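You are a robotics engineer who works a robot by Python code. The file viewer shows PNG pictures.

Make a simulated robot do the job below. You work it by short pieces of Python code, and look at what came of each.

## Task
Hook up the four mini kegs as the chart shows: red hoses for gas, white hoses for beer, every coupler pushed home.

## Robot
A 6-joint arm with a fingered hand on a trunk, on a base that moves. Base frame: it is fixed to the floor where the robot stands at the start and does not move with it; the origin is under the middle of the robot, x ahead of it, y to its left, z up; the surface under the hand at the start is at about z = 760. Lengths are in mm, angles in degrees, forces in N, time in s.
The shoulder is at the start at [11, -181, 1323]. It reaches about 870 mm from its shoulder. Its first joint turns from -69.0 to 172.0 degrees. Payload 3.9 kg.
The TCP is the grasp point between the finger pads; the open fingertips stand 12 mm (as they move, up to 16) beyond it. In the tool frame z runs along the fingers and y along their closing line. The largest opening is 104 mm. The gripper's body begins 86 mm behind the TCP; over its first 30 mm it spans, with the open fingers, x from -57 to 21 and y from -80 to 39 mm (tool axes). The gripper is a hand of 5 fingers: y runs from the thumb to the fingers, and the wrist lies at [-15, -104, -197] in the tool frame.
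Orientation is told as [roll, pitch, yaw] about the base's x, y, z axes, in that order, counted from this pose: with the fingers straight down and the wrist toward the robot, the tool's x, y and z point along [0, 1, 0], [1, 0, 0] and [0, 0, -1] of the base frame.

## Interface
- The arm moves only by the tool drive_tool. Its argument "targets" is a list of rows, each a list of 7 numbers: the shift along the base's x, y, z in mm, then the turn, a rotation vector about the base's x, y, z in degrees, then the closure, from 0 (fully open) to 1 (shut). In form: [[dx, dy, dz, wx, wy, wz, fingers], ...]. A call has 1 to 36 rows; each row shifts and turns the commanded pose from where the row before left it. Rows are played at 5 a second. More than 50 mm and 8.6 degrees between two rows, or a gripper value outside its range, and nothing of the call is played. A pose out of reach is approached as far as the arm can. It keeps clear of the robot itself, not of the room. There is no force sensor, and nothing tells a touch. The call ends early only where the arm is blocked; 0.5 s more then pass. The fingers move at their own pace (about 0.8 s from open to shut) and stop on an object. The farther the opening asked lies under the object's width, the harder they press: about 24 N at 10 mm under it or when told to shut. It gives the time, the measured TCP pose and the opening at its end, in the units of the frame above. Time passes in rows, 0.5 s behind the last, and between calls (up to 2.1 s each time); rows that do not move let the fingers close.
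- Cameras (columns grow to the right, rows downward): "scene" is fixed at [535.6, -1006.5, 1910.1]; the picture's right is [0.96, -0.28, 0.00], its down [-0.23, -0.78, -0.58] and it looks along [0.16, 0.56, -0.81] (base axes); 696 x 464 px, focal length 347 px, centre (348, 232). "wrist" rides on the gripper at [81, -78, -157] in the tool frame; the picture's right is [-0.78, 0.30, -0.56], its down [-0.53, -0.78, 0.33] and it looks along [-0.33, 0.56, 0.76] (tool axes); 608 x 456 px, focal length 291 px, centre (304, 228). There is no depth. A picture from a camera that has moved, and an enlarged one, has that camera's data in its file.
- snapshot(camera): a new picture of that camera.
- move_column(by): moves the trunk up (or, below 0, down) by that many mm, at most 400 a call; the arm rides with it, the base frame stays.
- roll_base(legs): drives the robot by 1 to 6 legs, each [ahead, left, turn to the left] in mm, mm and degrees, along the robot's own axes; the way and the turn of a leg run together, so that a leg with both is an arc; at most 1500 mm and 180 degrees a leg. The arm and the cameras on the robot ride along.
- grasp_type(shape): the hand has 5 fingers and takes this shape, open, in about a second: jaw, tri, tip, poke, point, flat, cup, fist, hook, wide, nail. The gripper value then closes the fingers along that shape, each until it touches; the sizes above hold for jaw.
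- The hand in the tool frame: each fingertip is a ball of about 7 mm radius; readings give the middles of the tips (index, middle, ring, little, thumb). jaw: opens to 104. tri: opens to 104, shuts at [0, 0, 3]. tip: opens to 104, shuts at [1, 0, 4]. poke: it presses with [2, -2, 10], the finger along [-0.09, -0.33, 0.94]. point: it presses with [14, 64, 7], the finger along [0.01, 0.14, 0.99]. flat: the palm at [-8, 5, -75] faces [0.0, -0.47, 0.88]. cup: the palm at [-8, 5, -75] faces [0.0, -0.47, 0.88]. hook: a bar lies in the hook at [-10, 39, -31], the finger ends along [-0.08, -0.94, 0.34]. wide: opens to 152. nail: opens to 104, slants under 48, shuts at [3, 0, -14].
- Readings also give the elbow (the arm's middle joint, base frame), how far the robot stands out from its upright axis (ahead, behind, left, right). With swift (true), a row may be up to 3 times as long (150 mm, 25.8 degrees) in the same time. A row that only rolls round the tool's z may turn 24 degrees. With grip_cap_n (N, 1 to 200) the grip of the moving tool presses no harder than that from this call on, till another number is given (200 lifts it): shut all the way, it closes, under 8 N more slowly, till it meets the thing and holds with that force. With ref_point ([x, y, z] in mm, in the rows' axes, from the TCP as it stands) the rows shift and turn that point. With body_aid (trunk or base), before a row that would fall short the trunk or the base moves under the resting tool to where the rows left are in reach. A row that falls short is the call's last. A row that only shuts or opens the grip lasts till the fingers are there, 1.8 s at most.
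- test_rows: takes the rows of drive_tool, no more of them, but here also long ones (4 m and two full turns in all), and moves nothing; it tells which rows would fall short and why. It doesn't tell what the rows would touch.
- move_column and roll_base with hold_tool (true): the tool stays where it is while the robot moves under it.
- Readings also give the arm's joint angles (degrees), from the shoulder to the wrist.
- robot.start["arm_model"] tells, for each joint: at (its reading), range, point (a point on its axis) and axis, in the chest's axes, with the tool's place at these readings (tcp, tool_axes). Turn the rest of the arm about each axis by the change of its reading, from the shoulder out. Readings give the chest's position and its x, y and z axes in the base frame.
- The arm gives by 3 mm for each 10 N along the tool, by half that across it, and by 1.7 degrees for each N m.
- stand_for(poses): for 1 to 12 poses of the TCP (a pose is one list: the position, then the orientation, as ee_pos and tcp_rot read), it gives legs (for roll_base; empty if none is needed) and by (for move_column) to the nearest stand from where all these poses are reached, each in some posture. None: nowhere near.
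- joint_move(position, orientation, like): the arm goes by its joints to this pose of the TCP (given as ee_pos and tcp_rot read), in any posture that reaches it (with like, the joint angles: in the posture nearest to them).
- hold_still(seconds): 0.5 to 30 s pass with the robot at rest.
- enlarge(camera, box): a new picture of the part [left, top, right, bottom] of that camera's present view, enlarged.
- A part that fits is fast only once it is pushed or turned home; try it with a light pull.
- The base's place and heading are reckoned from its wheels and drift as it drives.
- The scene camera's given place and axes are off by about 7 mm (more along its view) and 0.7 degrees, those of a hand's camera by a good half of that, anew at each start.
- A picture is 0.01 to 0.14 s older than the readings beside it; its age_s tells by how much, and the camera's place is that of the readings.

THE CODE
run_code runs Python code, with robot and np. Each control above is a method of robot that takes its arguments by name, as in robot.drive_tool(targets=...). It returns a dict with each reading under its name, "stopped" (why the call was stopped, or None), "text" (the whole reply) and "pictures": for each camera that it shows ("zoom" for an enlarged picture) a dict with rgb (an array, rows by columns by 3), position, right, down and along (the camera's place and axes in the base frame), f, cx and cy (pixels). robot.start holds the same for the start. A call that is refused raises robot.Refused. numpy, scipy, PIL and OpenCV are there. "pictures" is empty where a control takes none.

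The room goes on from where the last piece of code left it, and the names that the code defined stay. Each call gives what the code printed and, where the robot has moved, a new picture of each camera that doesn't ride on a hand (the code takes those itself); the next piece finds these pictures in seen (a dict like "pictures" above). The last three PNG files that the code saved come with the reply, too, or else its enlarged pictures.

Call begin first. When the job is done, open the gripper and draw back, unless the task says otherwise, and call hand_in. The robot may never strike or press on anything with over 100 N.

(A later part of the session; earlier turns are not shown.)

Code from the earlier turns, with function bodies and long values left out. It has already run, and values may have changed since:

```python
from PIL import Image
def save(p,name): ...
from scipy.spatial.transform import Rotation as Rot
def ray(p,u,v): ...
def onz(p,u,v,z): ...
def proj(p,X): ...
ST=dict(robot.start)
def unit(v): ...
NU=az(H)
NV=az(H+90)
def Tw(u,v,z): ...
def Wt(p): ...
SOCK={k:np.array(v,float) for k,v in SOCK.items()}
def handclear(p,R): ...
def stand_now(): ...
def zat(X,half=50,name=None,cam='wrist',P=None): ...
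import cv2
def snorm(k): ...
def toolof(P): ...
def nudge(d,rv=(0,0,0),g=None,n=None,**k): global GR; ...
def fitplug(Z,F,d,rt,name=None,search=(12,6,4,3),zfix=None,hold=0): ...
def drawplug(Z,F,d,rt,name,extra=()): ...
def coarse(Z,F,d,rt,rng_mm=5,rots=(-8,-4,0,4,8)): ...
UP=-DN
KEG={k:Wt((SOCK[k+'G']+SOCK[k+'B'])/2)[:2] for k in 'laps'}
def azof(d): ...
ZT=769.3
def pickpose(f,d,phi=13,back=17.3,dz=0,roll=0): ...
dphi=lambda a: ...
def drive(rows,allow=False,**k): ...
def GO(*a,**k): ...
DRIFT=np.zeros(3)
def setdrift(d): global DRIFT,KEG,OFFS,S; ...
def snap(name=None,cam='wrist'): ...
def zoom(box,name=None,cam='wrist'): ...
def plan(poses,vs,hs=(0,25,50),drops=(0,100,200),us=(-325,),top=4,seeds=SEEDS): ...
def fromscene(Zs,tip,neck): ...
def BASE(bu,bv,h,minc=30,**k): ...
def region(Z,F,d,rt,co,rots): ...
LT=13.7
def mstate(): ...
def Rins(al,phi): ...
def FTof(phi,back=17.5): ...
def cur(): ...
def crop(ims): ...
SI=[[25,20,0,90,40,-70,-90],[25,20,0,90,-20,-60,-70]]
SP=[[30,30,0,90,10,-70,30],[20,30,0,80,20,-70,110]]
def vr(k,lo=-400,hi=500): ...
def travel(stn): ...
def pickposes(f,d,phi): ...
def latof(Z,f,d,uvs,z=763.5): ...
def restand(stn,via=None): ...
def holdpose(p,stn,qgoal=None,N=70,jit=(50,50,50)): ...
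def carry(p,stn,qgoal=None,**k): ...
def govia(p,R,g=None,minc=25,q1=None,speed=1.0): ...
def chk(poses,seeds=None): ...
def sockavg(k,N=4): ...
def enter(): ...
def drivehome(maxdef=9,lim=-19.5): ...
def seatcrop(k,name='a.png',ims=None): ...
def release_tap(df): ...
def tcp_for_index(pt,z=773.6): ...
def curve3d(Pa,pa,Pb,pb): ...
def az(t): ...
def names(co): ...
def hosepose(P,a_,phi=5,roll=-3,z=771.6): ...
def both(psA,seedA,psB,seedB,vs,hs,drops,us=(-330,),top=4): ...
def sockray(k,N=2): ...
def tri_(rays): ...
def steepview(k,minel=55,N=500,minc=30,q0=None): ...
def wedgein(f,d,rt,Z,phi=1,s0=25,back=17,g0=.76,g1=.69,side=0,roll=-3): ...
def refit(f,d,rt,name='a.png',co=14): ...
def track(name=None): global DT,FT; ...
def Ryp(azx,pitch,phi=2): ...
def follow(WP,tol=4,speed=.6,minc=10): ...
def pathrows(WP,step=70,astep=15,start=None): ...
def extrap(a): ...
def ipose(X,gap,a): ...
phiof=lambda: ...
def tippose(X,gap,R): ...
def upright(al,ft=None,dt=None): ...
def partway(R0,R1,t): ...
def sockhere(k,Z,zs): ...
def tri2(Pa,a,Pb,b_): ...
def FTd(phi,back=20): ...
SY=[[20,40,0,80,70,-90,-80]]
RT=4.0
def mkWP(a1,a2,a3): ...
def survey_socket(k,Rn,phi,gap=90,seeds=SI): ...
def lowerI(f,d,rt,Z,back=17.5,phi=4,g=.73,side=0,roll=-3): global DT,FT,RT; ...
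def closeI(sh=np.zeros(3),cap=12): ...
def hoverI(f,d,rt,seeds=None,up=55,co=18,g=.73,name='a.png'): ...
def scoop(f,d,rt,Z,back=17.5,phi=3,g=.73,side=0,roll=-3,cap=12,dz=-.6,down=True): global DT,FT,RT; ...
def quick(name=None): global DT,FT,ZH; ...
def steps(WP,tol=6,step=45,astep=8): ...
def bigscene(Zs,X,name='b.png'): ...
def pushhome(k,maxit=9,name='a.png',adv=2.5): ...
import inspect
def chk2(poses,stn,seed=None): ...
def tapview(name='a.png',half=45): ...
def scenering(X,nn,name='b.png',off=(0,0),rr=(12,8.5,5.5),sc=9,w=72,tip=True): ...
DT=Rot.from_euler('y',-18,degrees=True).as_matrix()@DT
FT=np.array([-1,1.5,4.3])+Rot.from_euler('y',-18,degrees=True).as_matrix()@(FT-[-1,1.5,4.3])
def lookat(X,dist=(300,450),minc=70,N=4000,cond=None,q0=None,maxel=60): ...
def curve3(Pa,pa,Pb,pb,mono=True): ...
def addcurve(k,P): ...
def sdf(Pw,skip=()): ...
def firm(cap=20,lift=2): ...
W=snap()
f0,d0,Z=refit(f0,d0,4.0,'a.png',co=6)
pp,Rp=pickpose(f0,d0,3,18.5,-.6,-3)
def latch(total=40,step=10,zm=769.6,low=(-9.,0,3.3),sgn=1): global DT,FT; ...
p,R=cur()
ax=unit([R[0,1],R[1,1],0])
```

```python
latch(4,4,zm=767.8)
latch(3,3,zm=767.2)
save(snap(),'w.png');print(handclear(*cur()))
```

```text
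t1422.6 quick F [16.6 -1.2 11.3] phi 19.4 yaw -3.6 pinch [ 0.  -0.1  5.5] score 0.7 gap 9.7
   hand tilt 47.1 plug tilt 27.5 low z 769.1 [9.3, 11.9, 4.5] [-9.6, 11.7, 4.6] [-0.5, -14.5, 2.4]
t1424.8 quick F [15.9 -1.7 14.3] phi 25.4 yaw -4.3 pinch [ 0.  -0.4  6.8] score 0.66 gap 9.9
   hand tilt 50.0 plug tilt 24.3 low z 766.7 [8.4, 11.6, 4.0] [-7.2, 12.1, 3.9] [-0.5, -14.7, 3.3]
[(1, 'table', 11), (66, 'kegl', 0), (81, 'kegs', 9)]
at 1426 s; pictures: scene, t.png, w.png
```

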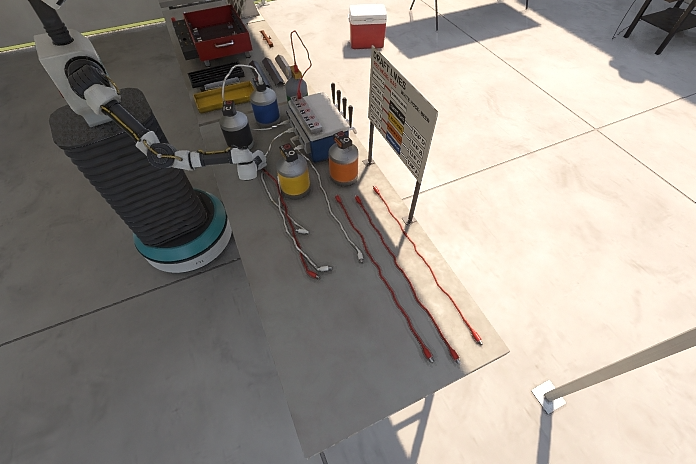

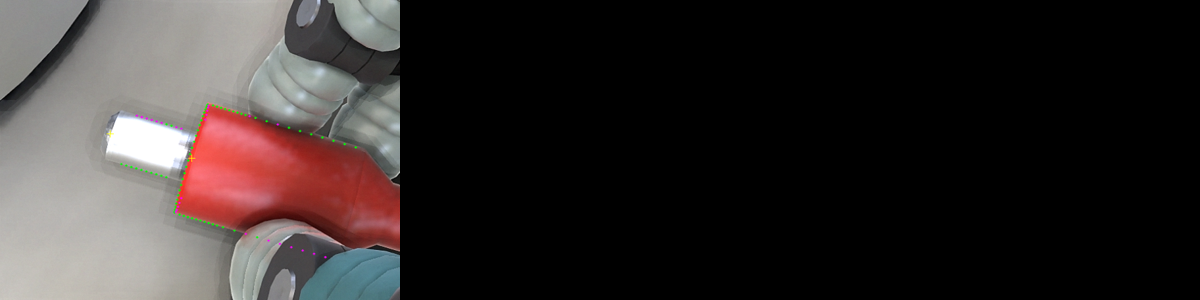

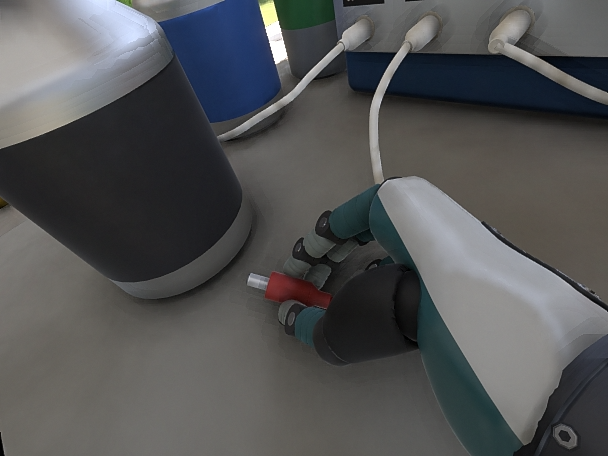

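```python
p,R=cur();ax=unit([R[0,1],R[1,1],0]);low=np.array([-9.,0,3.3])
drive([[0,0,.5,*map(float,-ax*5.5),1.]]*5,ref_point=[float(a) for a in R@low]);nudge([0,0,0],g=.76);nudge([0,0,12],-ax*19,n=4);nudge([0,0,35],n=2)
p,R=cur();f0,d0,Z=refit(np.r_[(p+R@[20,0,0])[:2],ZT],unit([R[0,0],R[1,0],0]),4.0,'a.png',co=10)
n=snorm('o4')
for al in (-20,0,20):
  for phi in (10,38):
    R=Rins(al,phi);p=SOCK['o4']-R@FTof(phi,19);print(phi,al,handclear(p,R)[:3])
    plan([(p,R),(p+UP*60,R)],range(0,701,100),hs=(0,25,50),drops=(0,130),us=(-335,),seeds=SI[:1],top=2)
```

```text
plug [168.8 293.6 769.2] 123.1 score 0.71 tool [19.  -3.5 53.9]
10 -20 [(9, 'man', 15), (30, 'box', 15), (42, 'kegl', 0)]
   (21.9, 22, (46, 'kegl', 12), (-335, 100, 50, 130), [[18, 35, 84, -25, -34, -24], [22, 39, 92, -15, -42, -33]])
   (20.5, 20, (44, 'kegl', 17), (-335, 0, 50, 130), [[33, 20, 72, -36, -32, -30], [37, 21, 79, -27, -41, -42]])
38 -20 [(29, 'man', 8), (49, 'box', 8), (77, 'kegl', 12)]
   (42.6, 43, (78, 'kegl', 17), (-335, 400, 25, 130), [[38, 42, 78, 46, -55, -73], [44, 43, 80, 45, -62, -71]])
   (36.7, 37, (79, 'kegl', 17), (-335, 300, 25, 130), [[43, 27, 79, 29, -59, -69], [49, 28, 82, 29, -66, -68]])
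10 0 [(-18, 'kegl', 0), (11, 'man', 8), (30, 'box', 15)]
   (-12.7, 13, (-9, 'kegl', 16), (-335, 0, 50, 130), [[26, 30, 83, 8, -25, -63], [29, 33, 89, 12, -34, -64]])
   (-12.7, -10, (-9, 'kegl', 17), (-335, 100, 50, 0), [[12, 34, 68, 21, -2, -72], [10, 38, 76, 9, -8, -54]])
38 0 [(10, 'kegl', 12), (28, 'man', 8), (49, 'box', 8)]
   (36.0, 43, (64, 'kegl', 17), (-335, 300, 25, 130), [[46, 35, 73, 58, -64, -94], [52, 36, 75, 56, -70, -90]])
   (34.0, 39, (61, 'kegl', 17), (-335, 400, 25, 130), [[46, 47, 64, 73, -64, -105], [51, 48, 67, 71, -69, -100]])
10 20 [(-42, 'kegl', 12), (14, 'man', 9), (31, 'box', 15)]
   (-18.0, 14, (-17, 'kegl', 17), (-335, 0, 50, 130), [[24, 45, 84, 71, -26, -110], [26, 48, 89, 64, -30, -99]])
   (-24.0, 24, (-26, 'kegl', 17), (-335, 100, 25, 130), [[47, 19, 67, 73, -49, -137], [50, 19, 73, 67, -53, -127]])
38 20 [(-4, 'kegl', 12), (29, 'man', 9), (50, 'box', 8)]
   (34.5, 35, (71, 'kegl', 17), (-335, 100, 50, 0), [[27, 48, 60, 84, -49, -116], [26, 52, 69, 82, -51, -105]])
   (30.7, 46, (56, 'kegl', 11), (-335, 0, 50, 130), [[42, 43, 75, 62, -60, -91], [47, 44, 77, 61, -66, -87]])
at 1434 s; pictures: scene, a.png
```

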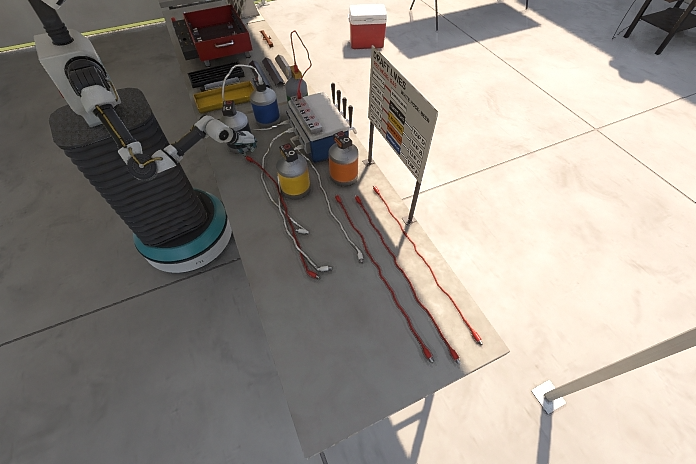

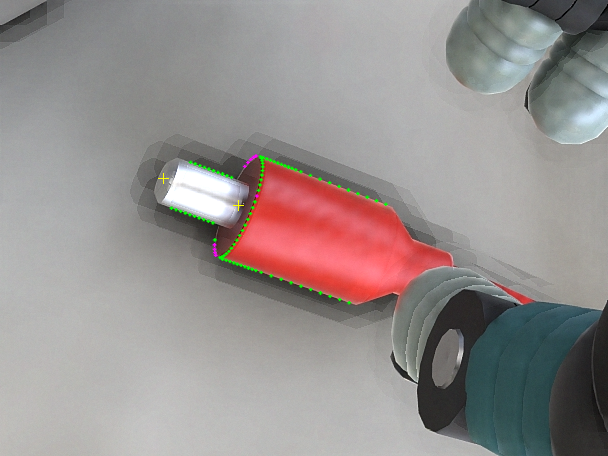

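```python
pp,Rp=pickpose(f0,d0,3,17.5,-.6,-3)
WC=[(pp,Rp),(Tw(240,250,805),Ryp(160,0,3)),(Tw(300,220,820),Ryp(192,15,3)),(Tw(320,215,860),Ryp(198,55,3)),(Tw(340,215,910),Ryp(198,85,3)),(Tw(390,200,1030),Ryp(185,85,3))]
for p,R in WC: print(Wt(p).round(),handclear(p,R)[:2])
R=Rins(-20,38);WI=[(SOCK['o4']-R@FTof(38,19),R)]
o=plan(WC+WI,range(150,551,50),hs=(10,20,30,40),drops=(60,130,200),us=(-335,),seeds=SP+SY,top=6)
```

```text
[178. 279. 773.] [(33, 'table', 8), (36, 'kegs', 15)]
[240. 250. 805.] [(59, 'kegl', 0), (67, 'table', 8)]
[300. 220. 820.] [(14, 'kegl', 0), (38, 'plC', 11)]
[320. 215. 860.] [(31, 'kegl', 0), (64, 'plD', 8)]
[340. 215. 910.] [(30, 'kegl', 1), (67, 'table', 12)]
[ 390.  200. 1030.] [(60, 'kegl', 12), (117, 'man', 8)]
   (-4.6, -5, (7, 'kegl', 17), (-335, 150, 40, 200), [[13, 0, 125, -2, -90, 7], [22, 35, 116, 52, -88, -9], [29, 43, 103, 70, -87, -50], [0, 63, 121, 54, -37, -55], [-7, 55, 116, 13, -10, -45], [10, 61, 120, 15, -32, -37], [44, 35, 93, 19, -70, -49]])
   (-4.7, -5, (4, 'kegl', 17), (-335, 150, 40, 130), [[6, 0, 113, -2, -75, 8], [17, 27, 105, 45, -82, -19], [25, 35, 93, 62, -84, -60], [2, 44, 111, 54, -43, -74], [-5, 42, 111, 47, -13, -90], [8, 45, 113, 17, -30, -56], [37, 31, 85, 16, -59, -51]])
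   (-5.3, -5, (2, 'kegl', 17), (-335, 150, 40, 60), [[3, 0, 100, -2, -61, 8], [15, 22, 92, 42, -74, -28], [24, 29, 80, 57, -78, -71], [3, 35, 100, 56, -42, -89], [-3, 37, 101, 77, -13, -126], [5, 35, 105, 19, -23, -68], [32, 27, 76, 13, -48, -52]])
   (-5.3, 3, (2, 'kegl', 17), (-335, 250, 30, 130), [[3, 5, 117, 9, -76, 1], [18, 28, 103, 52, -85, -28], [29, 33, 88, 64, -90, -70], [6, 47, 108, 71, -46, -90], [-2, 52, 109, 94, -16, -127], [10, 48, 113, 40, -27, -74], [40, 29, 83, 24, -59, -62]])
   (-5.3, -2, (2, 'kegl', 17), (-335, 300, 20, 200), [[14, 1, 126, 12, -93, -7], [31, 24, 108, 54, -100, -29], [43, 27, 91, 64, -104, -70], [22, 44, 111, 74, -62, -90], [12, 50, 113, 89, -30, -118], [29, 42, 115, 55, -45, -86], [56, 21, 82, 26, -70, -71]])
   (-5.3, 4, (2, 'kegl', 17), (-335, 350, 20, 200), [[8, 19, 129, 25, -87, 3], [27, 35, 108, 65, -94, -29], [41, 35, 90, 71, -102, -72], [16, 57, 109, 88, -53, -95], [7, 67, 108, 125, -22, -143], [22, 58, 113, 66, -31, -86], [54, 29, 82, 33, -69, -72]])
at 1434 s; pictures: none, as the robot has not moved
```

```python
WC=[(pp,Rp),(Tw(240,258,808),Ryp(155,0,3)),(Tw(295,255,835),Ryp(188,20,3)),(Tw(325,240,868),Ryp(200,55,3)),(Tw(345,230,915),Ryp(202,80,3)),(Tw(395,205,1030),Ryp(188,78,3))]
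for p,R in WC: print(Wt(p).round(),handclear(p,R)[:2])
o=plan(WC+WI,range(250,551,50),hs=(10,20,30,40),drops=(60,130,200),us=(-335,),seeds=SP+SY,top=6)
```

```text
[178. 279. 773.] [(33, 'table', 8), (36, 'kegs', 15)]
[240. 258. 808.] [(66, 'kegs', 15), (70, 'table', 8)]
[295. 255. 835.] [(53, 'kegl', 0), (55, 'plC', 11)]
[325. 240. 868.] [(29, 'kegl', 0), (62, 'plD', 8)]
[345. 230. 915.] [(33, 'kegl', 1), (73, 'plD', 8)]
[ 395.  205. 1030.] [(54, 'kegl', 12), (114, 'man', 8)]
   (8.7, 13, (23, 'kegl', 17), (-335, 500, 10, 130), [[4, 32, 111, 45, -68, -11], [30, 31, 84, 63, -91, -51], [43, 29, 70, 63, -98, -94], [33, 40, 76, 90, -77, -126], [30, 45, 70, 114, -67, -155], [38, 47, 81, 95, -57, -127], [62, 27, 49, 48, -58, -101]])
   (8.0, 15, (22, 'kegl', 17), (-335, 450, 10, 130), [[7, 20, 112, 35, -75, -13], [31, 25, 88, 56, -93, -47], [42, 23, 75, 59, -98, -89], [31, 35, 83, 83, -75, -120], [28, 41, 79, 108, -62, -149], [37, 41, 88, 86, -56, -119], [59, 22, 56, 41, -58, -94]])
   (8.0, 8, (22, 'kegl', 17), (-335, 450, 20, 130), [[-10, 43, 118, 40, -57, 7], [16, 45, 96, 72, -78, -38], [28, 42, 85, 75, -88, -82], [14, 56, 89, 103, -57, -120], [10, 61, 82, 135, -48, -160], [15, 69, 94, 113, -33, -124], [46, 38, 69, 49, -56, -84]])
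   (8.0, 9, (22, 'kegl', 17), (-335, 550, 10, 200), [[-4, 64, 119, 62, -52, 4], [34, 45, 90, 76, -94, -45], [48, 39, 76, 74, -104, -88], [37, 52, 79, 100, -79, -122], [34, 56, 73, 123, -68, -150], [46, 56, 80, 103, -62, -124], [71, 33, 51, 51, -67, -100]])
   (7.9, 8, (23, 'kegl', 17), (-335, 400, 20, 60), [[-3, 20, 105, 29, -60, -8], [18, 29, 86, 57, -79, -46], [29, 29, 75, 62, -85, -89], [17, 40, 82, 88, -60, -124], [14, 45, 77, 119, -51, -160], [17, 51, 92, 93, -37, -122], [43, 29, 62, 43, -48, -87]])
   (7.3, 11, (21, 'kegl', 17), (-335, 350, 20, 60), [[1, 10, 104, 21, -64, -11], [20, 22, 87, 49, -81, -44], [30, 23, 76, 56, -85, -86], [18, 33, 85, 78, -61, -118], [14, 39, 83, 108, -47, -153], [19, 41, 96, 77, -40, -113], [43, 23, 64, 35, -49, -83]])
at 1434 s; pictures: none, as the robot has not moved
```

```python
stn=(-335,450,15,110)
WC=[(pp,Rp),(Tw(235,258,808),Ryp(152,0,3)),(Tw(280,262,835),Ryp(182,25,3)),(Tw(318,250,868),Ryp(198,58,3)),(Tw(340,238,915),Ryp(200,78,3)),(Tw(395,210,1030),Ryp(188,76,3))]
def dense(WP,m=3):
    out=[WP[0]]
    for (p0,R0),(p1,R1) in zip(WP[:-1],WP[1:]): out+=[(p0+(p1-p0)*(i+1)/m,partway(R0,R1,(i+1)/m)) for i in range(m)]
    return out
chk2(dense(WC,2)+WI,stn)
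for al in (-50,-35,-20):
    for phi in (3,20):
        R=Rins(al,phi);print(al,phi,end='');chk2([(SOCK['o4']+UP*15-R@FTof(phi,19),R)],stn,seed=SI[0])
```

```text
[178. 279. 773.] (array([ -1.,  28.,   0., 111.,  37., -66.,  -8.]), 27, (82, 'kegs', 15), [(33, 'table', 8)])
   [207. 268. 790.] (array([  9.,  33.,   0., 103.,  53., -73., -24.]), 35, (100, 'kegs', 15), [(49, 'kegs', 15)])
   [235. 258. 808.] (array([ 21.,  33.,   0.,  91.,  61., -84., -42.]), 29, (67, 'kegl', 17), [(64, 'kegs', 15)])
   [258. 260. 822.] (array([ 23.,  33.,   0.,  91.,  62., -83., -61.]), 30, (66, 'kegl', 17), [(62, 'kegs', 15)])
   [280. 262. 835.] (array([ 25.,  33.,   0.,  90.,  64., -83., -80.]), 30, (62, 'kegl', 17), [(63, 'kegs', 15)])
   [299. 256. 852.] (array([ 20.,  38.,   0.,  92.,  75., -70., -97.]), 43, (53, 'kegl', 17), [(66, 'kegl', 0)])
   [318. 250. 868.] (array([  19.,   43.,    0.,   88.,   90.,  -61., -121.]), 47, (43, 'kegl', 17), [(50, 'kegl', 0)])
   [329. 244. 892.] (array([  17.,   46.,    0.,   87.,  101.,  -55., -133.]), 35, (45, 'kegl', 17), [(48, 'kegl', 0)])
   [340. 238. 915.] (array([  18.,   48.,    0.,   83.,  113.,  -52., -148.]), 20, (37, 'kegl', 17), [(44, 'kegl', 0)])
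   [368. 224. 972.] (array([  21.,   50.,    0.,   88.,  104.,  -48., -133.]), 35, (38, 'kegl', 17), [(46, 'kegl', 1)])
   [ 395.  210. 1030.] (array([  28.,   50.,    0.,   90.,   92.,  -49., -118.]), 37, (74, 'kegl', 17), [(58, 'kegl', 12)])
   [487. 172. 967.] (array([ 52.,  29.,   0.,  60.,  45., -55., -92.]), 35, (73, 'kegl', 17), [(29, 'man', 8)])
-50 3   [487. 174. 980.] (array([ 41.,  17.,   0.,  49., -74., -17.,  -1.]), 5, (49, 'kegs', 12), [(16, 'man', 5)])
-50 20   [487. 174. 981.] (array([ 45.,  15.,   0.,  59., -23., -33., -43.]), 18, (40, 'kegs', 12), [(33, 'man', 9)])
-35 3   [486. 173. 980.] (array([ 37.,  19.,   0.,  63.,  -7., -11., -65.]), -1, (69, 'kegs', 12), [(18, 'man', 15)])
-35 20   [487. 173. 981.] (array([ 41.,  21.,   0.,  69.,  11., -35., -72.]), 23, (85, 'kegs', 12), [(33, 'man', 9)])
-20 3   [486. 172. 980.] (array([  35.,   29.,    0.,   72.,   57.,  -21., -119.]), 9, (28, 'kegl', 17), [(18, 'man', 15)])
-20 20   [486. 172. 981.] (array([ 41.,  29.,   0.,  71.,  46., -39., -98.]), 27, (49, 'kegl', 17), [(33, 'man', 9)])
at 1434 s; pictures: none, as the robot has not moved
```

```python
p,R=cur();chk([(p+[0,0,120]+NU*40-NV*40,R),(p+[0,0,260]+NU*90-NV*80,Rins(10,60))])
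GO(p+[0,0,120]+NU*40-NV*40,R);GO(p+[0,0,260]+NU*90-NV*80,Rins(10,60))
BASE(-335,450,15);print(stand_now())
XS=survey_socket('o4',Rins(-20,38),38,gap=70);print(Wt(XS),DRIFT)
```

```text
(array([ 14.,  59.,   0., 108.,  66., -70.,   1.]), 30, (170, 'kegs', 15), [(119, 'kegs', 9), (130, 'kegl', 6)])
   (array([  53.,   53.,    0.,   78.,   88., -106.,  -90.]), 7, (232, 'kegl', 17), [(150, 'kegl', 8), (189, 'kegs', 15)])
t 1434.7 pos [482.3, 305.2, 942.6] rot [3.5, -1.8, 33.9] gap 23.5 q [13.5, 59.5, 0.0, 108.7, 65.9, -70.5, 2.2] base [-112.3, 548.7, 18.2] stop None
t 1438.1 pos [539.2, 274.0, 1079.3] rot [-29.9, -0.4, 108.3] gap 23.5 q [53.8, 52.0, 0.0, 78.0, 87.6, -106.5, -89.7] base [-112.3, 548.7, 18.2] stop None
stand (-334, 448, 14.8, 108.0) None
(-334, 448, 14.8, 108.0)
t 1442.1 pos [753.8, 284.0, 1048.3] rot [-51.8, 0.2, 78.3] gap 23.4 q [59.0, 28.2, 0.0, 63.6, 40.4, -65.0, -86.9] base [-96.1, 439.0, 23.0] stop None
socket o4 [763.9 287.  946.2] vs map [6.2 5.7 0.3] z-based [6.6 5.8 0. ] inl 1.0 elev 35
t 1446.4 pos [795.3, 324.9, 1100.6] rot [-54.7, 67.5, 122.5] gap 23.4 q [79.3, 15.3, 0.0, 36.1, 8.3, -70.0, -158.8] base [-96.1, 439.0, 23.0] stop None
tri [762.7 286.  946.7] res [0.7, 1.2, 0.3, 0.3] ring3d [array([ 1.2, -0.4, -1.1]), array([ 0.9,  1.3, -0.3]), array([ 2.2,  0.8, -4.2]), array([ 1.8,  0.9, -4.3])]
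vs map [-0.3 19.7  0.7]
[494.8 175.  946.7] [-0.3 19.7  0. ]
at 1447 s; pictures: scene, c.png
```

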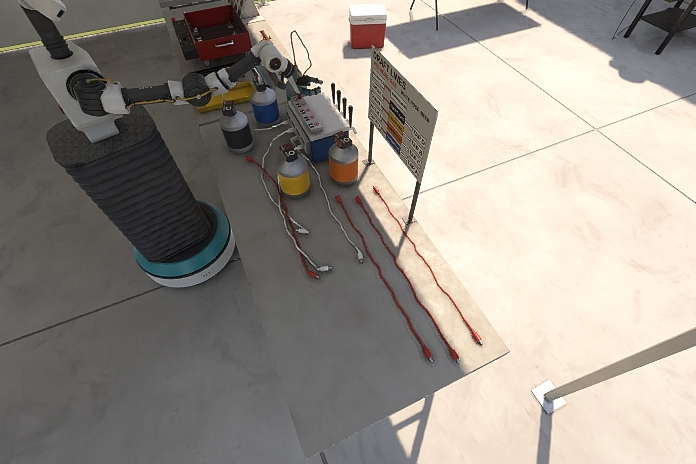

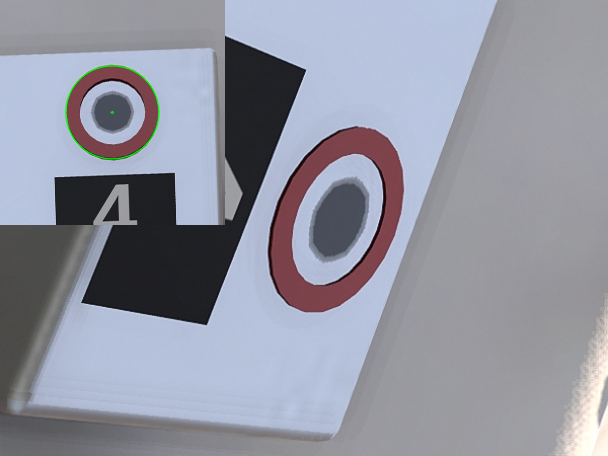

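```python
XS4=XS.copy()
f0=f0+NU*5+NV*5
f0,d0,Z=hoverI(f0,d0,4.0,seeds=[[-1,28,0,111,37,-66,-8]],g=.73)
scoop(f0,d0,4.0,Z,g=.74,dz=-.8,back=17.5)
```

```text
q[4, 32, 0, 116, 40, -72, -3] T[188, 276, 826] det -0.64 d[-55, 74, -38] z[2, 7, -100] cl(44, 'kegs', 15)
t 1452.6 pos [443.4, 341.0, 827.8] rot [2.9, -2.8, 41.1] gap 26.9 q [4.1, 31.3, 0.0, 116.2, 39.2, -73.5, -2.7] base [-96.1, 439.0, 23.0] stop None
plug [169.2 292.2 769.2] 123.1 score 0.69 tool [19.8 -9.4 59.4]
plug [172.6 288.3 769.4] 123.1 score 0.63 tool [12.1 -1.1  7.6]
  fine [ 3.  -3.7 -2.9] [-0.3 -0.   0.1]
z 774.2 want 772.3069143020795
gaps [11.1, 9.5, 9.4, 9.3, 9.3]
t1461.2 quick F [21.8 -0.4  6. ] phi 5.1 yaw -1.5 pinch [0.  0.2 4.1] score 0.67 gap 9.3
at 1461 s; pictures: scene, a.png, b.png
```

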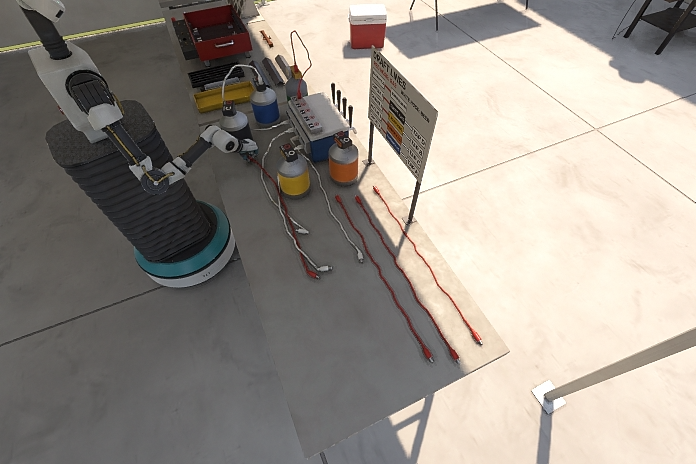

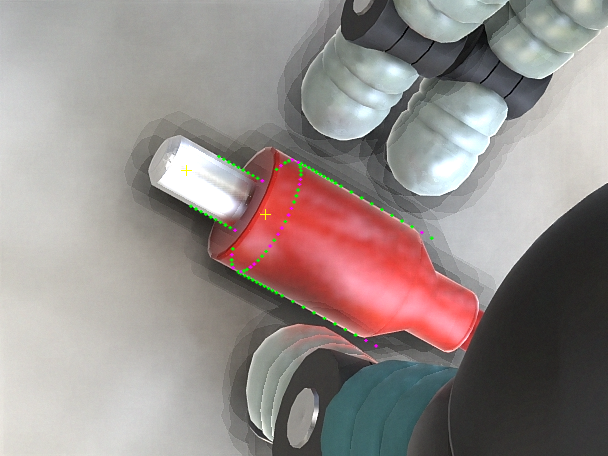

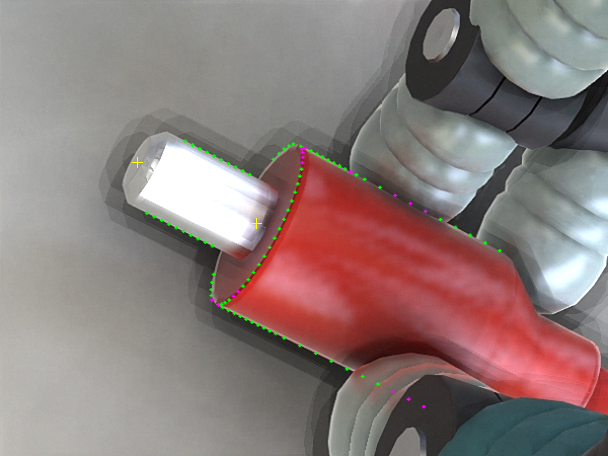

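```python
def refit(f,d,rt,name='a.png',co=14):
    f,d=f.copy(),d.copy();Z=zat(f-d*10,70);best=None
    c,F,dd=region(Z,f,d,rt,co,range(-15,16,5))
    starts=[(F+dd*s_,dd) for s_ in (-6,-4,-2,0,2,4,6)]+[(f,d)]
    for F1,d1 in starts:
        F2,d2,q=fitplug(Z,F1,d1,rt,search=(5,3,2.5),zfix=ZT)
        if best is None or q>best[2]: best=(F2,d2,q)
    F,dd,q=best;drawplug(Z,F,dd,rt,name);p,R=toolof(Z);print('plug',Wt(F),azof(dd),'score',round(q,2),'tool',R.T@(F-p))
    return F,unit([dd[0],dd[1],0]),Z
def regrip(back=17,dz=-.8,drop=3.5,cap=12):
    p,R=cur();F=p+R@FT;d=unit([*(R@DT)[:2],0]);F[2]=ZT
    nudge([0,0,-drop],n=1);nudge([0,0,0],g=.76);nudge([0,0,2],n=1)
    f,d,Z=refit(F,d,RT,'a.png',co=4);scoop(f,d,RT,Z,back=back,dz=dz,down=False,cap=cap)
regrip(17,drop=4)
```

```text
plug [169.4 293.9 769.3] 123.4 score 0.66 tool [22.2  0.5  6.3]
  fine [-3.4  6.5 -2.3] [ 0.1 -0.1 -0.2]
z 773.5 want 772.3069143020795
gaps [10.7, 10.7, 10.7, 10.7, 10.7]
t1470.1 quick F [15.7 -0.   4.9] phi 3.7 yaw 1.5 pinch [ 0.  -0.4  3.9] score 0.64 gap 10.7
at 1470 s; pictures: scene, a.png, b.png
```

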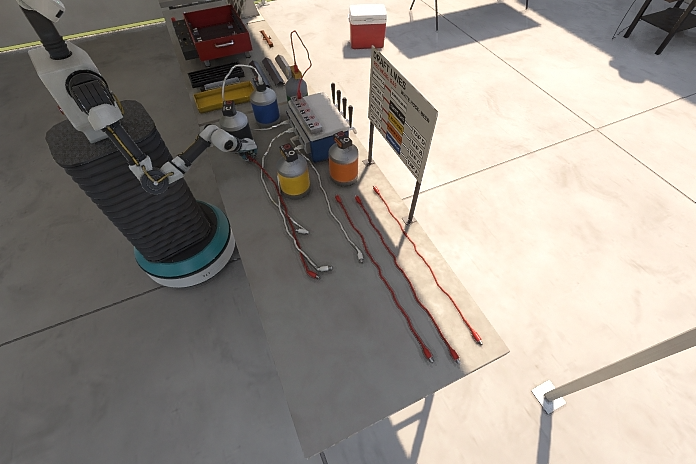

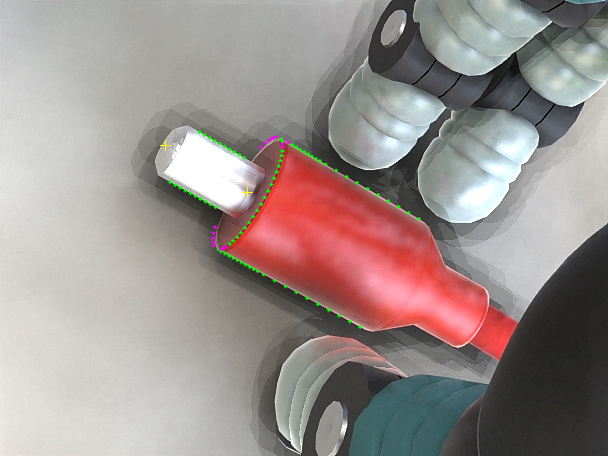

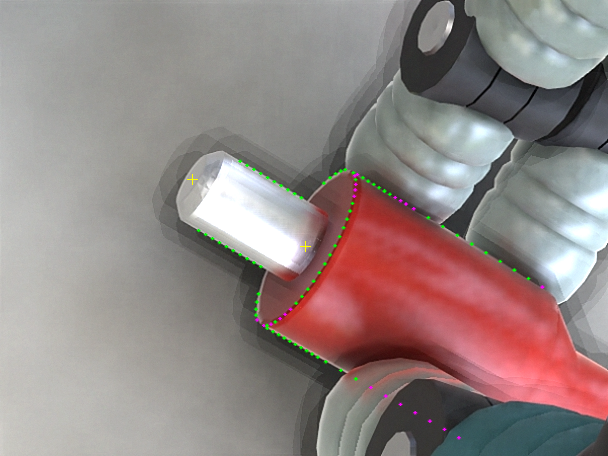

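```python
WC=[(Tw(235,262,803),Ryp(155,0,3)),(Tw(285,266,828),Ryp(186,25,3)),(Tw(322,255,862),Ryp(202,58,3)),(Tw(345,243,905),Ryp(204,78,3))]
def steps2(WP,tol=5,step=48,astep=8.5,swift=False,minphi=-3):
    ims=[];ok=True
    try:
        for i,w_ in enumerate(WP):
            a0=phiof();drive(pathrows([w_],step=step,astep=astep),**({'swift':True} if swift else {}))
            try: quick('t.png')
            finally: ims.append(np.asarray(Image.open('t.png').resize((400,300))))
            if a0-phiof()>tol or phiof()<minphi: print('OUTWARD at',i);ok=False;break
    finally:
        while len(ims)%3: ims.append(ims[0]*0)
        Image.fromarray(np.vstack([np.hstack(ims[i:i+3]) for i in range(0,len(ims),3)])).save('t.png')
    return ok
chk(WC)
ok=steps2(WC,step=70,astep=14,swift=True);Zs=zoom([220,100,340,200],'s.png','scene')
```

```text
(array([ 24.,  30.,   0.,  88.,  60., -86., -46.]), 27, (66, 'kegl', 17), [(60, 'kegs', 15), (65, 'table', 8)])
   (array([ 29.,  30.,   0.,  84.,  64., -86., -87.]), 27, (54, 'kegl', 17), [(63, 'kegs', 15), (68, 'kegl', 0)])
   (array([  24.,   40.,    0.,   82.,   90.,  -68., -127.]), 41, (34, 'kegl', 17), [(39, 'kegl', 0), (68, 'plD', 8)])
   (array([  24.,   44.,    0.,   75.,  111.,  -61., -153.]), 15, (21, 'kegl', 17), [(32, 'kegl', 0), (68, 'plD', 8)])
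t1471.3 quick F [15.7  0.4  4.7] phi -0.0 yaw 1.7 pinch [ 0.  -0.1  4.7] score 0.59 gap 10.7
t1472.4 quick F [15.5  3.4  7.8] phi 3.9 yaw 10.7 pinch [0.  0.5 6.8] score 0.63 gap 10.6
t1473.7 quick F [17.5  7.8  2.3] phi 5.5 yaw 11.8 pinch [0.  4.1 0.6] score 0.5 gap 10.7
t1477.8 quick F [19.   8.4 -0.2] phi 2.8 yaw 10.1 pinch [ 0.   5.  -1.2] score 0.38 gap 5.9
Traceback (most recent call last):
  File "code351", line 15, in <module>
    ok=steps2(WC,step=70,astep=14,swift=True);Zs=zoom([220,100,340,200],'s.png','scene')
  File "code351", line 7, in steps2
    try: quick('t.png')
         ~~~~~^^^^^^^^^
  File "code271", line 20, in quick
    if q<.45: raise Halt('poor in-hand fit')
              ^^^^^^^^^^^^^^^^^^^^^^^^^^^^^^
Halt: poor in-hand fit
at 1478 s; pictures: scene, t.png
```

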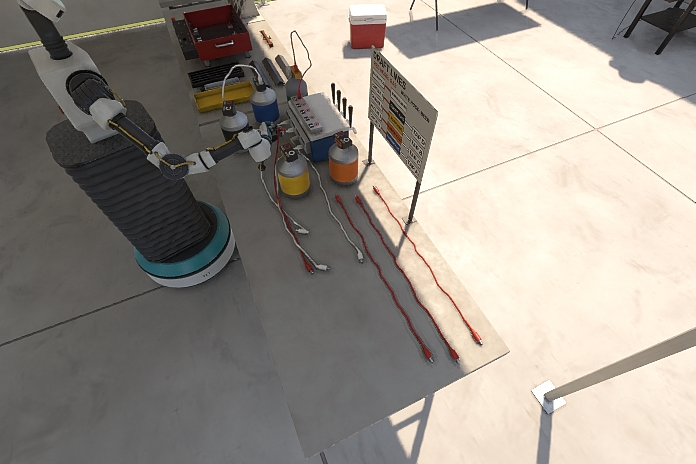

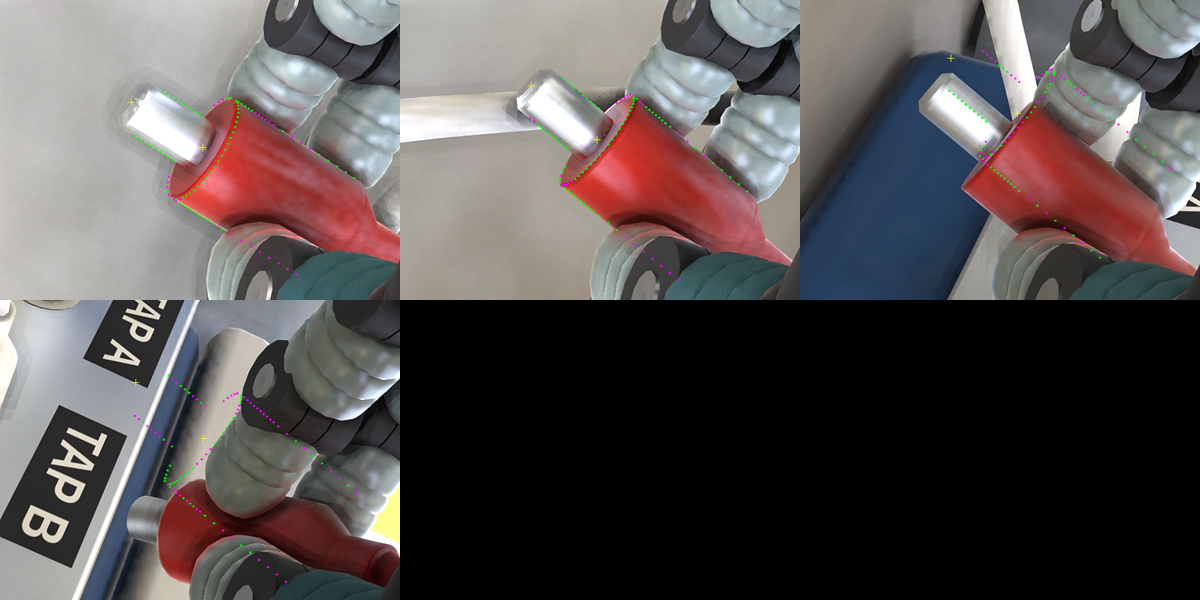

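```python
p,R=cur();Z=zat(p,60,'a.png');Zs=zoom([240,100,320,170],'s.png','scene')
print(ST['finger_gap'],ST['fingertips']);save(snap(),'w.png')
```

```text
5.9 [[8.7, 9.2, 3.2], [-8.3, 11.9, 5.0], [-25.1, -4.4, -65.3], [-37.4, -6.3, -71.2], [3.1, -8.6, 2.4]]
at 1478 s; pictures: a.png, s.png, w.png
```

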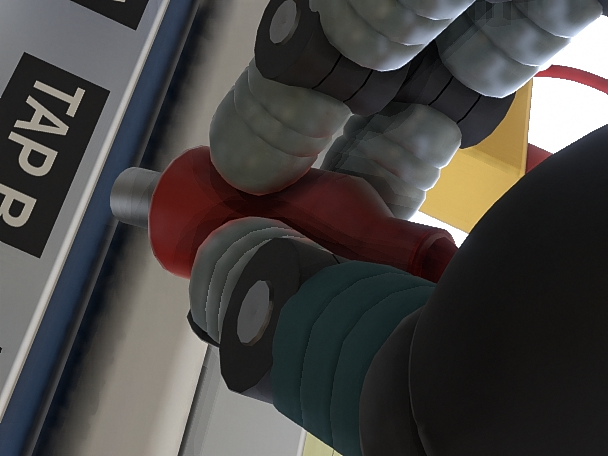

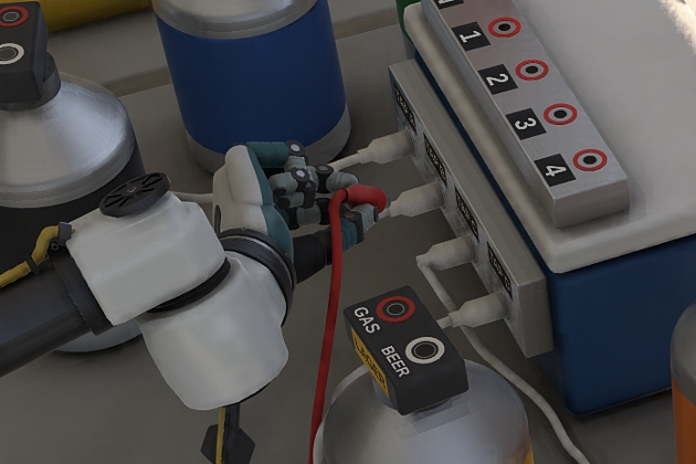

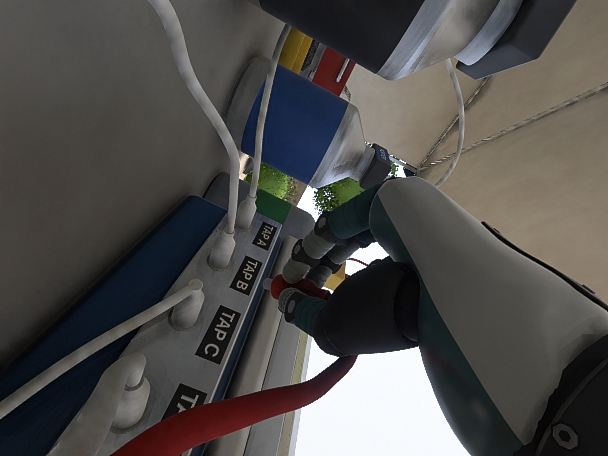

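```python
drive(pathrows([(Tw(305,250,850),Ryp(195,50,3)),(Tw(265,235,800),Ryp(170,20,3))],step=70,astep=14),swift=True);print(ST['finger_gap'])
Z=zat(cur()[0],60,'a.png');Zs=zoom([220,110,380,300],'s.png','scene');save(snap(),'w.png')
```

```text
5.3
at 1480 s; pictures: scene, a.png, s.png, w.png
```

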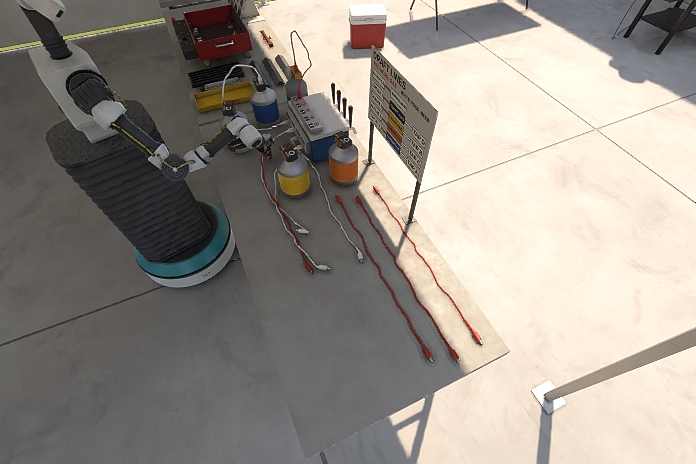

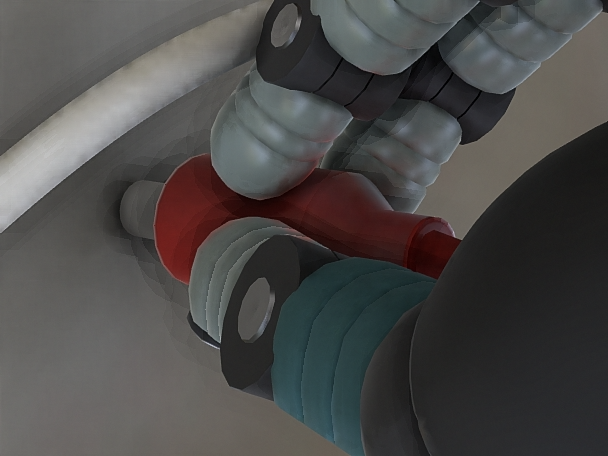

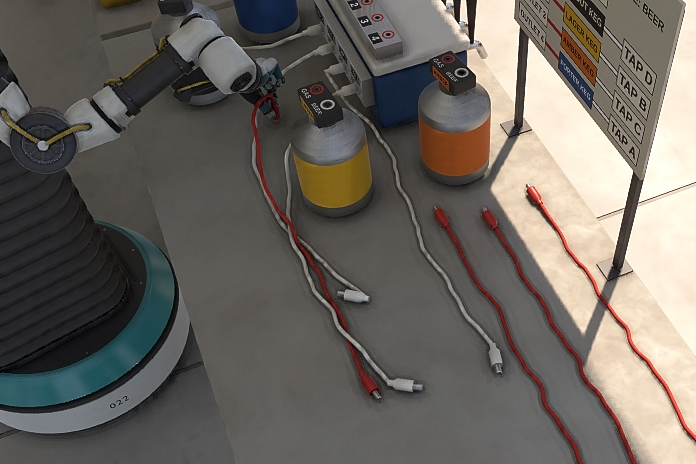

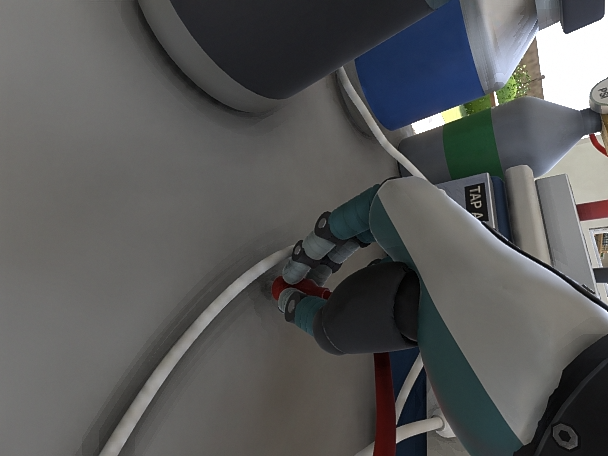

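```python
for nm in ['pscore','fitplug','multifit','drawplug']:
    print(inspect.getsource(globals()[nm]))
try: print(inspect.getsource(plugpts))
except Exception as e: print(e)
p,R=toolof(Z);print(Wt(p),ST['fingertips'])
for uv in ((137,208),(432,246)):
    o,dd=ray(Z,*uv);print([np.round(R.T@(o+dd*s-p),1).tolist() for s in (170,180,190,200,210,220)])
```

```text
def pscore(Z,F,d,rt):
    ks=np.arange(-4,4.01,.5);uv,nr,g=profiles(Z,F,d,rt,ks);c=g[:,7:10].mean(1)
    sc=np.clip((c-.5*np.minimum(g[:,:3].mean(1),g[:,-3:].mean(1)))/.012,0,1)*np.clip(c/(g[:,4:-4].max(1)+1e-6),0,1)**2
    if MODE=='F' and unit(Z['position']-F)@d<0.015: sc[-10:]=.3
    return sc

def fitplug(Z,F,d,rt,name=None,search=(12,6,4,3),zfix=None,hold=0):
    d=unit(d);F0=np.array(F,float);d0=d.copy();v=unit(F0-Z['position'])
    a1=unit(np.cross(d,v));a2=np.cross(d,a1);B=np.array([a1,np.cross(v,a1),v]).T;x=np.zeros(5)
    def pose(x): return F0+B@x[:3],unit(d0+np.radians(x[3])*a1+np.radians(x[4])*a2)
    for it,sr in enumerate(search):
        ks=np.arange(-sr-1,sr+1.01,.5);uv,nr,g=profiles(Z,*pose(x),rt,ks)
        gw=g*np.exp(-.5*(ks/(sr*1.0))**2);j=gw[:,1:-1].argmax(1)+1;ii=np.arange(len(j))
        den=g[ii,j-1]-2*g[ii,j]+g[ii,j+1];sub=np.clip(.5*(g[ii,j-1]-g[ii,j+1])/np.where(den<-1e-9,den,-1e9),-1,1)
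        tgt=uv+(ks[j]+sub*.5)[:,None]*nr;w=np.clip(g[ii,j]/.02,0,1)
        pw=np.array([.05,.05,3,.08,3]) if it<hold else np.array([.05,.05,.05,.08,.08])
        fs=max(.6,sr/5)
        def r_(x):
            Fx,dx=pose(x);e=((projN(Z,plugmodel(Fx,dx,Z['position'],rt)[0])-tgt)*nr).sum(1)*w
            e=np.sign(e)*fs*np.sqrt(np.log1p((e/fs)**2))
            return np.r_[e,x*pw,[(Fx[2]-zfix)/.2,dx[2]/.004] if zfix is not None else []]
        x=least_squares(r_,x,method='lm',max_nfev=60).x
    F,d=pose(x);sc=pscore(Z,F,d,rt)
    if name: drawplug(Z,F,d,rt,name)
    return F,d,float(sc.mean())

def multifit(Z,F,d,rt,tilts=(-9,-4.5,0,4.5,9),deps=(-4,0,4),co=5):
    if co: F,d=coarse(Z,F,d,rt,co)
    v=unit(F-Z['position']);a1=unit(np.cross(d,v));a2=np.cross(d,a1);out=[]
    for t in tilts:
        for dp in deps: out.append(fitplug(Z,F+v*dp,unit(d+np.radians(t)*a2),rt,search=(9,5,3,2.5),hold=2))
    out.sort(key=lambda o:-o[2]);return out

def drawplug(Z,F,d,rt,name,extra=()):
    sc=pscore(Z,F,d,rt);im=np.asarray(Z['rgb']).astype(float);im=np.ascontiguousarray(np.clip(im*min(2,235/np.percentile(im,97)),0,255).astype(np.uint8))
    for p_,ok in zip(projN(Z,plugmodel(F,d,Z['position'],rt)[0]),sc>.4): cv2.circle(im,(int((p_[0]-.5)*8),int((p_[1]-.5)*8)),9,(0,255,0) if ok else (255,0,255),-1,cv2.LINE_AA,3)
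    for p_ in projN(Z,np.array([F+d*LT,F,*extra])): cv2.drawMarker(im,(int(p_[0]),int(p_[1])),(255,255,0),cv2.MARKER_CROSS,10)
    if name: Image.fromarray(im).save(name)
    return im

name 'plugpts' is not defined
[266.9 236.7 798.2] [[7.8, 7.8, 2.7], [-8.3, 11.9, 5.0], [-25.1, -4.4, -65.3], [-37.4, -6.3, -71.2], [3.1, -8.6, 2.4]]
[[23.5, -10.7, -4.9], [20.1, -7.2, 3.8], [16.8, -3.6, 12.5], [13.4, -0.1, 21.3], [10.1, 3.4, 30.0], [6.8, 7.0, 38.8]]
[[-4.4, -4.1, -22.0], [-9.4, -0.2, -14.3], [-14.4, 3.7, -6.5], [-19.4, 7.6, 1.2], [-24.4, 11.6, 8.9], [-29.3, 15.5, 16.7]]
at 1480 s; pictures: none, as the robot has not moved
```

```python
p,R=cur();ZH=Z=zat(p+R@[3,3,15],50);p,R=toolof(Z)
outs=[]
for ph in (55,63,70):
    for dep in (-4,0,4):
        F0=p+R@np.array([3.5,3,18.5]);F0=F0+unit(F0-Z['position'])*dep
        F1,d1=coarse(Z,F0,R@dphi(ph),RT,4)
        outs.append(fitplug(Z,F1,d1,RT,search=(9,5,3,2.5),hold=2))
outs.sort(key=lambda o:-o[2])
for F,d,q in outs[:6]: dt=R.T@d;print(R.T@(F-p),round(np.degrees(np.arctan2(dt[2],dt[0])),1),round(np.degrees(np.arcsin(dt[1])),1),round(q,2))
drawplug(Z,*outs[0][:2],RT,'a.png')
Zs=zat(p,24,'s.png',cam='scene')
for al in (-30,-10,10,30):
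    R=Rins(al,62);print(al,end='');chk2([(XS4+UP*g_-R@np.array([3.5,3,18.5]),R) for g_ in (8,70)],stand_now(),seed=SI[0])
```

```text
[ 7.1  3.2 22.2] 52.5 -10.4 0.39
[ 7.7  1.7 17.7] 58.2 -5.9 0.38
[ 6.3  4.  24.1] 52.1 -10.1 0.38
[ 4.8  5.  25.2] 73.4 1.9 0.36
[ 8.1  1.8 18.6] 54.9 -9.1 0.34
[ 6.1  3.4 20.9] 76.6 4.2 0.32
-30   [488. 175. 973.] None
   [ 488.  175. 1035.] None
-10   [489. 173. 973.] None
   [ 489.  173. 1035.] None
10   [490. 171. 973.] None
   [ 490.  171. 1035.] None
30   [491. 170. 973.] None
   [ 491.  170. 1035.] None
at 1480 s; pictures: a.png, s.png
```

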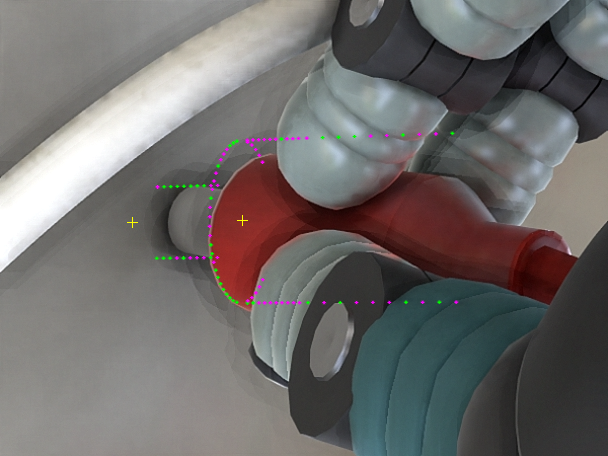

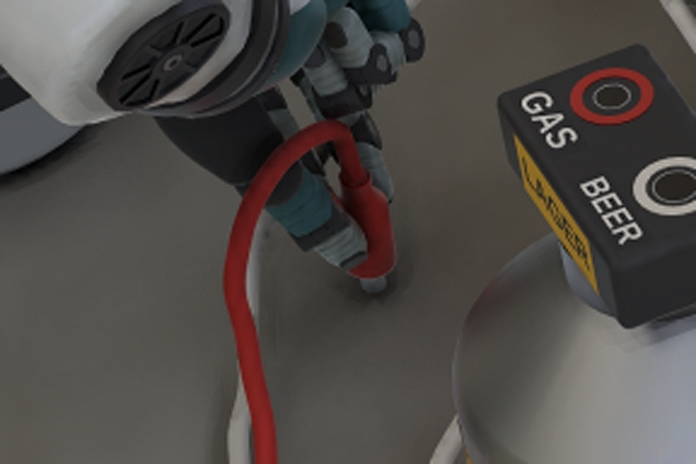

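```python
p,R=toolof(Z)
A_,e1=tri2(Z,(197,221),Zs,(376,288));B_,e2=tri2(Z,(540,260),Zs,(356,181))
print(Wt(A_),e1,Wt(B_),e2,np.linalg.norm(A_-B_));d=unit(A_-B_);print('tool tip',R.T@(A_-p),'neck',R.T@(B_-p),'dt',R.T@d,'world',Wt(d+NU*300.7))
DT=unit(R.T@d);FT=R.T@(A_-p)-DT*LT;print(phiof())
n=snorm('o4')
for al in (-30,-10,10):
    R1=upright(al);ps=[cur(),(Tw(340,230,900),upright(0)),tippose(XS4,50,R1),tippose(XS4,-8,R1)];print(al,handclear(*ps[-1])[:2])
    plan(ps,range(-50,401,50),hs=(30,40,50,60,70),drops=(0,60,110),us=(-335,),seeds=SY+SI,top=2)
```

```text
[271.  241.8 764.3] 1.828487830081689 [272.6 236.8 814. ] 1.499426293910278 50.056867830920176
tool tip [ 7.   5.8 33.3] neck [-10.1   1.2 -13.5] dt [0.3 0.1 0.9] world [-0.   0.1 -1. ]
69.88295029398027
-30 [(44, 'man', 9), (65, 'box', 9)]
   (33.3, 35, (60, 'kegl', 17), (-335, 50, 60, 60), [[-1, 34, 98, 30, -54, -20], [11, 48, 95, 48, -66, -33], [44, 48, 66, 32, -78, -28], [39, 47, 63, 33, -71, -28]])
   (32.7, 33, (59, 'kegl', 17), (-335, 150, 50, 60), [[-3, 36, 102, 37, -54, -29], [11, 48, 97, 54, -68, -42], [47, 44, 66, 34, -80, -36], [42, 43, 63, 35, -72, -37]])
-10 [(44, 'man', 9), (65, 'box', 9)]
   (33.3, 34, (60, 'kegl', 17), (-335, 50, 60, 60), [[-1, 34, 98, 30, -54, -20], [11, 48, 95, 48, -66, -33], [46, 52, 62, 48, -79, -50], [41, 50, 59, 49, -72, -52]])
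   (31.1, 31, (63, 'kegl', 17), (-335, -50, 70, 110), [[3, 41, 101, 28, -59, -6], [14, 56, 96, 50, -67, -22], [52, 56, 60, 45, -82, -45], [44, 56, 60, 48, -74, -44]])
10 [(44, 'man', 9), (65, 'box', 9)]
   (23.5, 24, (63, 'kegl', 17), (-335, 0, 70, 60), [[-8, 43, 98, 28, -48, -4], [-4, 64, 97, 54, -52, -18], [42, 64, 54, 68, -79, -70], [38, 62, 50, 70, -73, -74]])
   (22.1, 22, (61, 'kegl', 17), (-335, 100, 60, 60), [[-12, 44, 103, 34, -46, -13], [-5, 64, 101, 58, -52, -26], [48, 59, 53, 66, -84, -77], [43, 57, 49, 67, -78, -81]])
at 1480 s; pictures: none, as the robot has not moved
```

```python
def holdcrop(ims,half=45):
    p,R=cur();Z=zat(p+R@[0,3,12],half);im=np.asarray(Z['rgb']).astype(np.float32);im=np.clip(im*min(2.5,240/np.percentile(im,97)),0,255).astype(np.uint8).copy()
    p,R=toolof(Z)
    for P_ in (FT+DT*LT,FT,FT-DT*36):
        u,v=proj(Z,p+R@P_);cv2.drawMarker(im,(int(round(u)),int(round(v))),(255,255,0),cv2.MARKER_CROSS,14,1)
    ims.append(cv2.resize(im,(456,342),interpolation=cv2.INTER_AREA));print(f"t{ST['clock']} gap",ST['finger_gap'],ST['fingertips'][0],ST['fingertips'][1],ST['fingertips'][4]);return Z
def mosaic(ims,name='t.png'):
    ims=list(ims)
    while len(ims)%3 and len(ims)>3: ims.append(ims[0]*0)
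    Image.fromarray(np.vstack([np.hstack(ims[i:i+3]) for i in range(0,len(ims),3)])).save(name)
ims=[];holdcrop(ims)
nudge([0,0,22],n=2);holdcrop(ims)
restand((-335,150,50,60));holdcrop(ims);mosaic(ims);print(stand_now(),Wt(cur()[0]))
```

```text
t1479.5 gap 5.3 [7.8, 7.8, 2.7] [-8.3, 11.9, 5.0] [3.1, -8.6, 2.4]
t1480.4 gap 6.0 [7.8, 7.8, 2.7] [-8.3, 11.9, 5.0] [3.1, -8.6, 2.4]
at new stand (array([ -4.,  39.,   0., 105.,  38., -56., -26.]), 33, (61, 'kegl', 34))
stand (-334, 448, 14.8, 60.0) None
stand (-339, 142, 49.9, 62.0) None
t1493.4 gap 6.0 [7.8, 7.8, 2.7] [-8.3, 11.9, 5.0] [3.1, -8.6, 2.4]
(-339, 142, 49.9, 62.0) [266.3 229.2 819.7]
at 1493 s; pictures: scene, t.png
```

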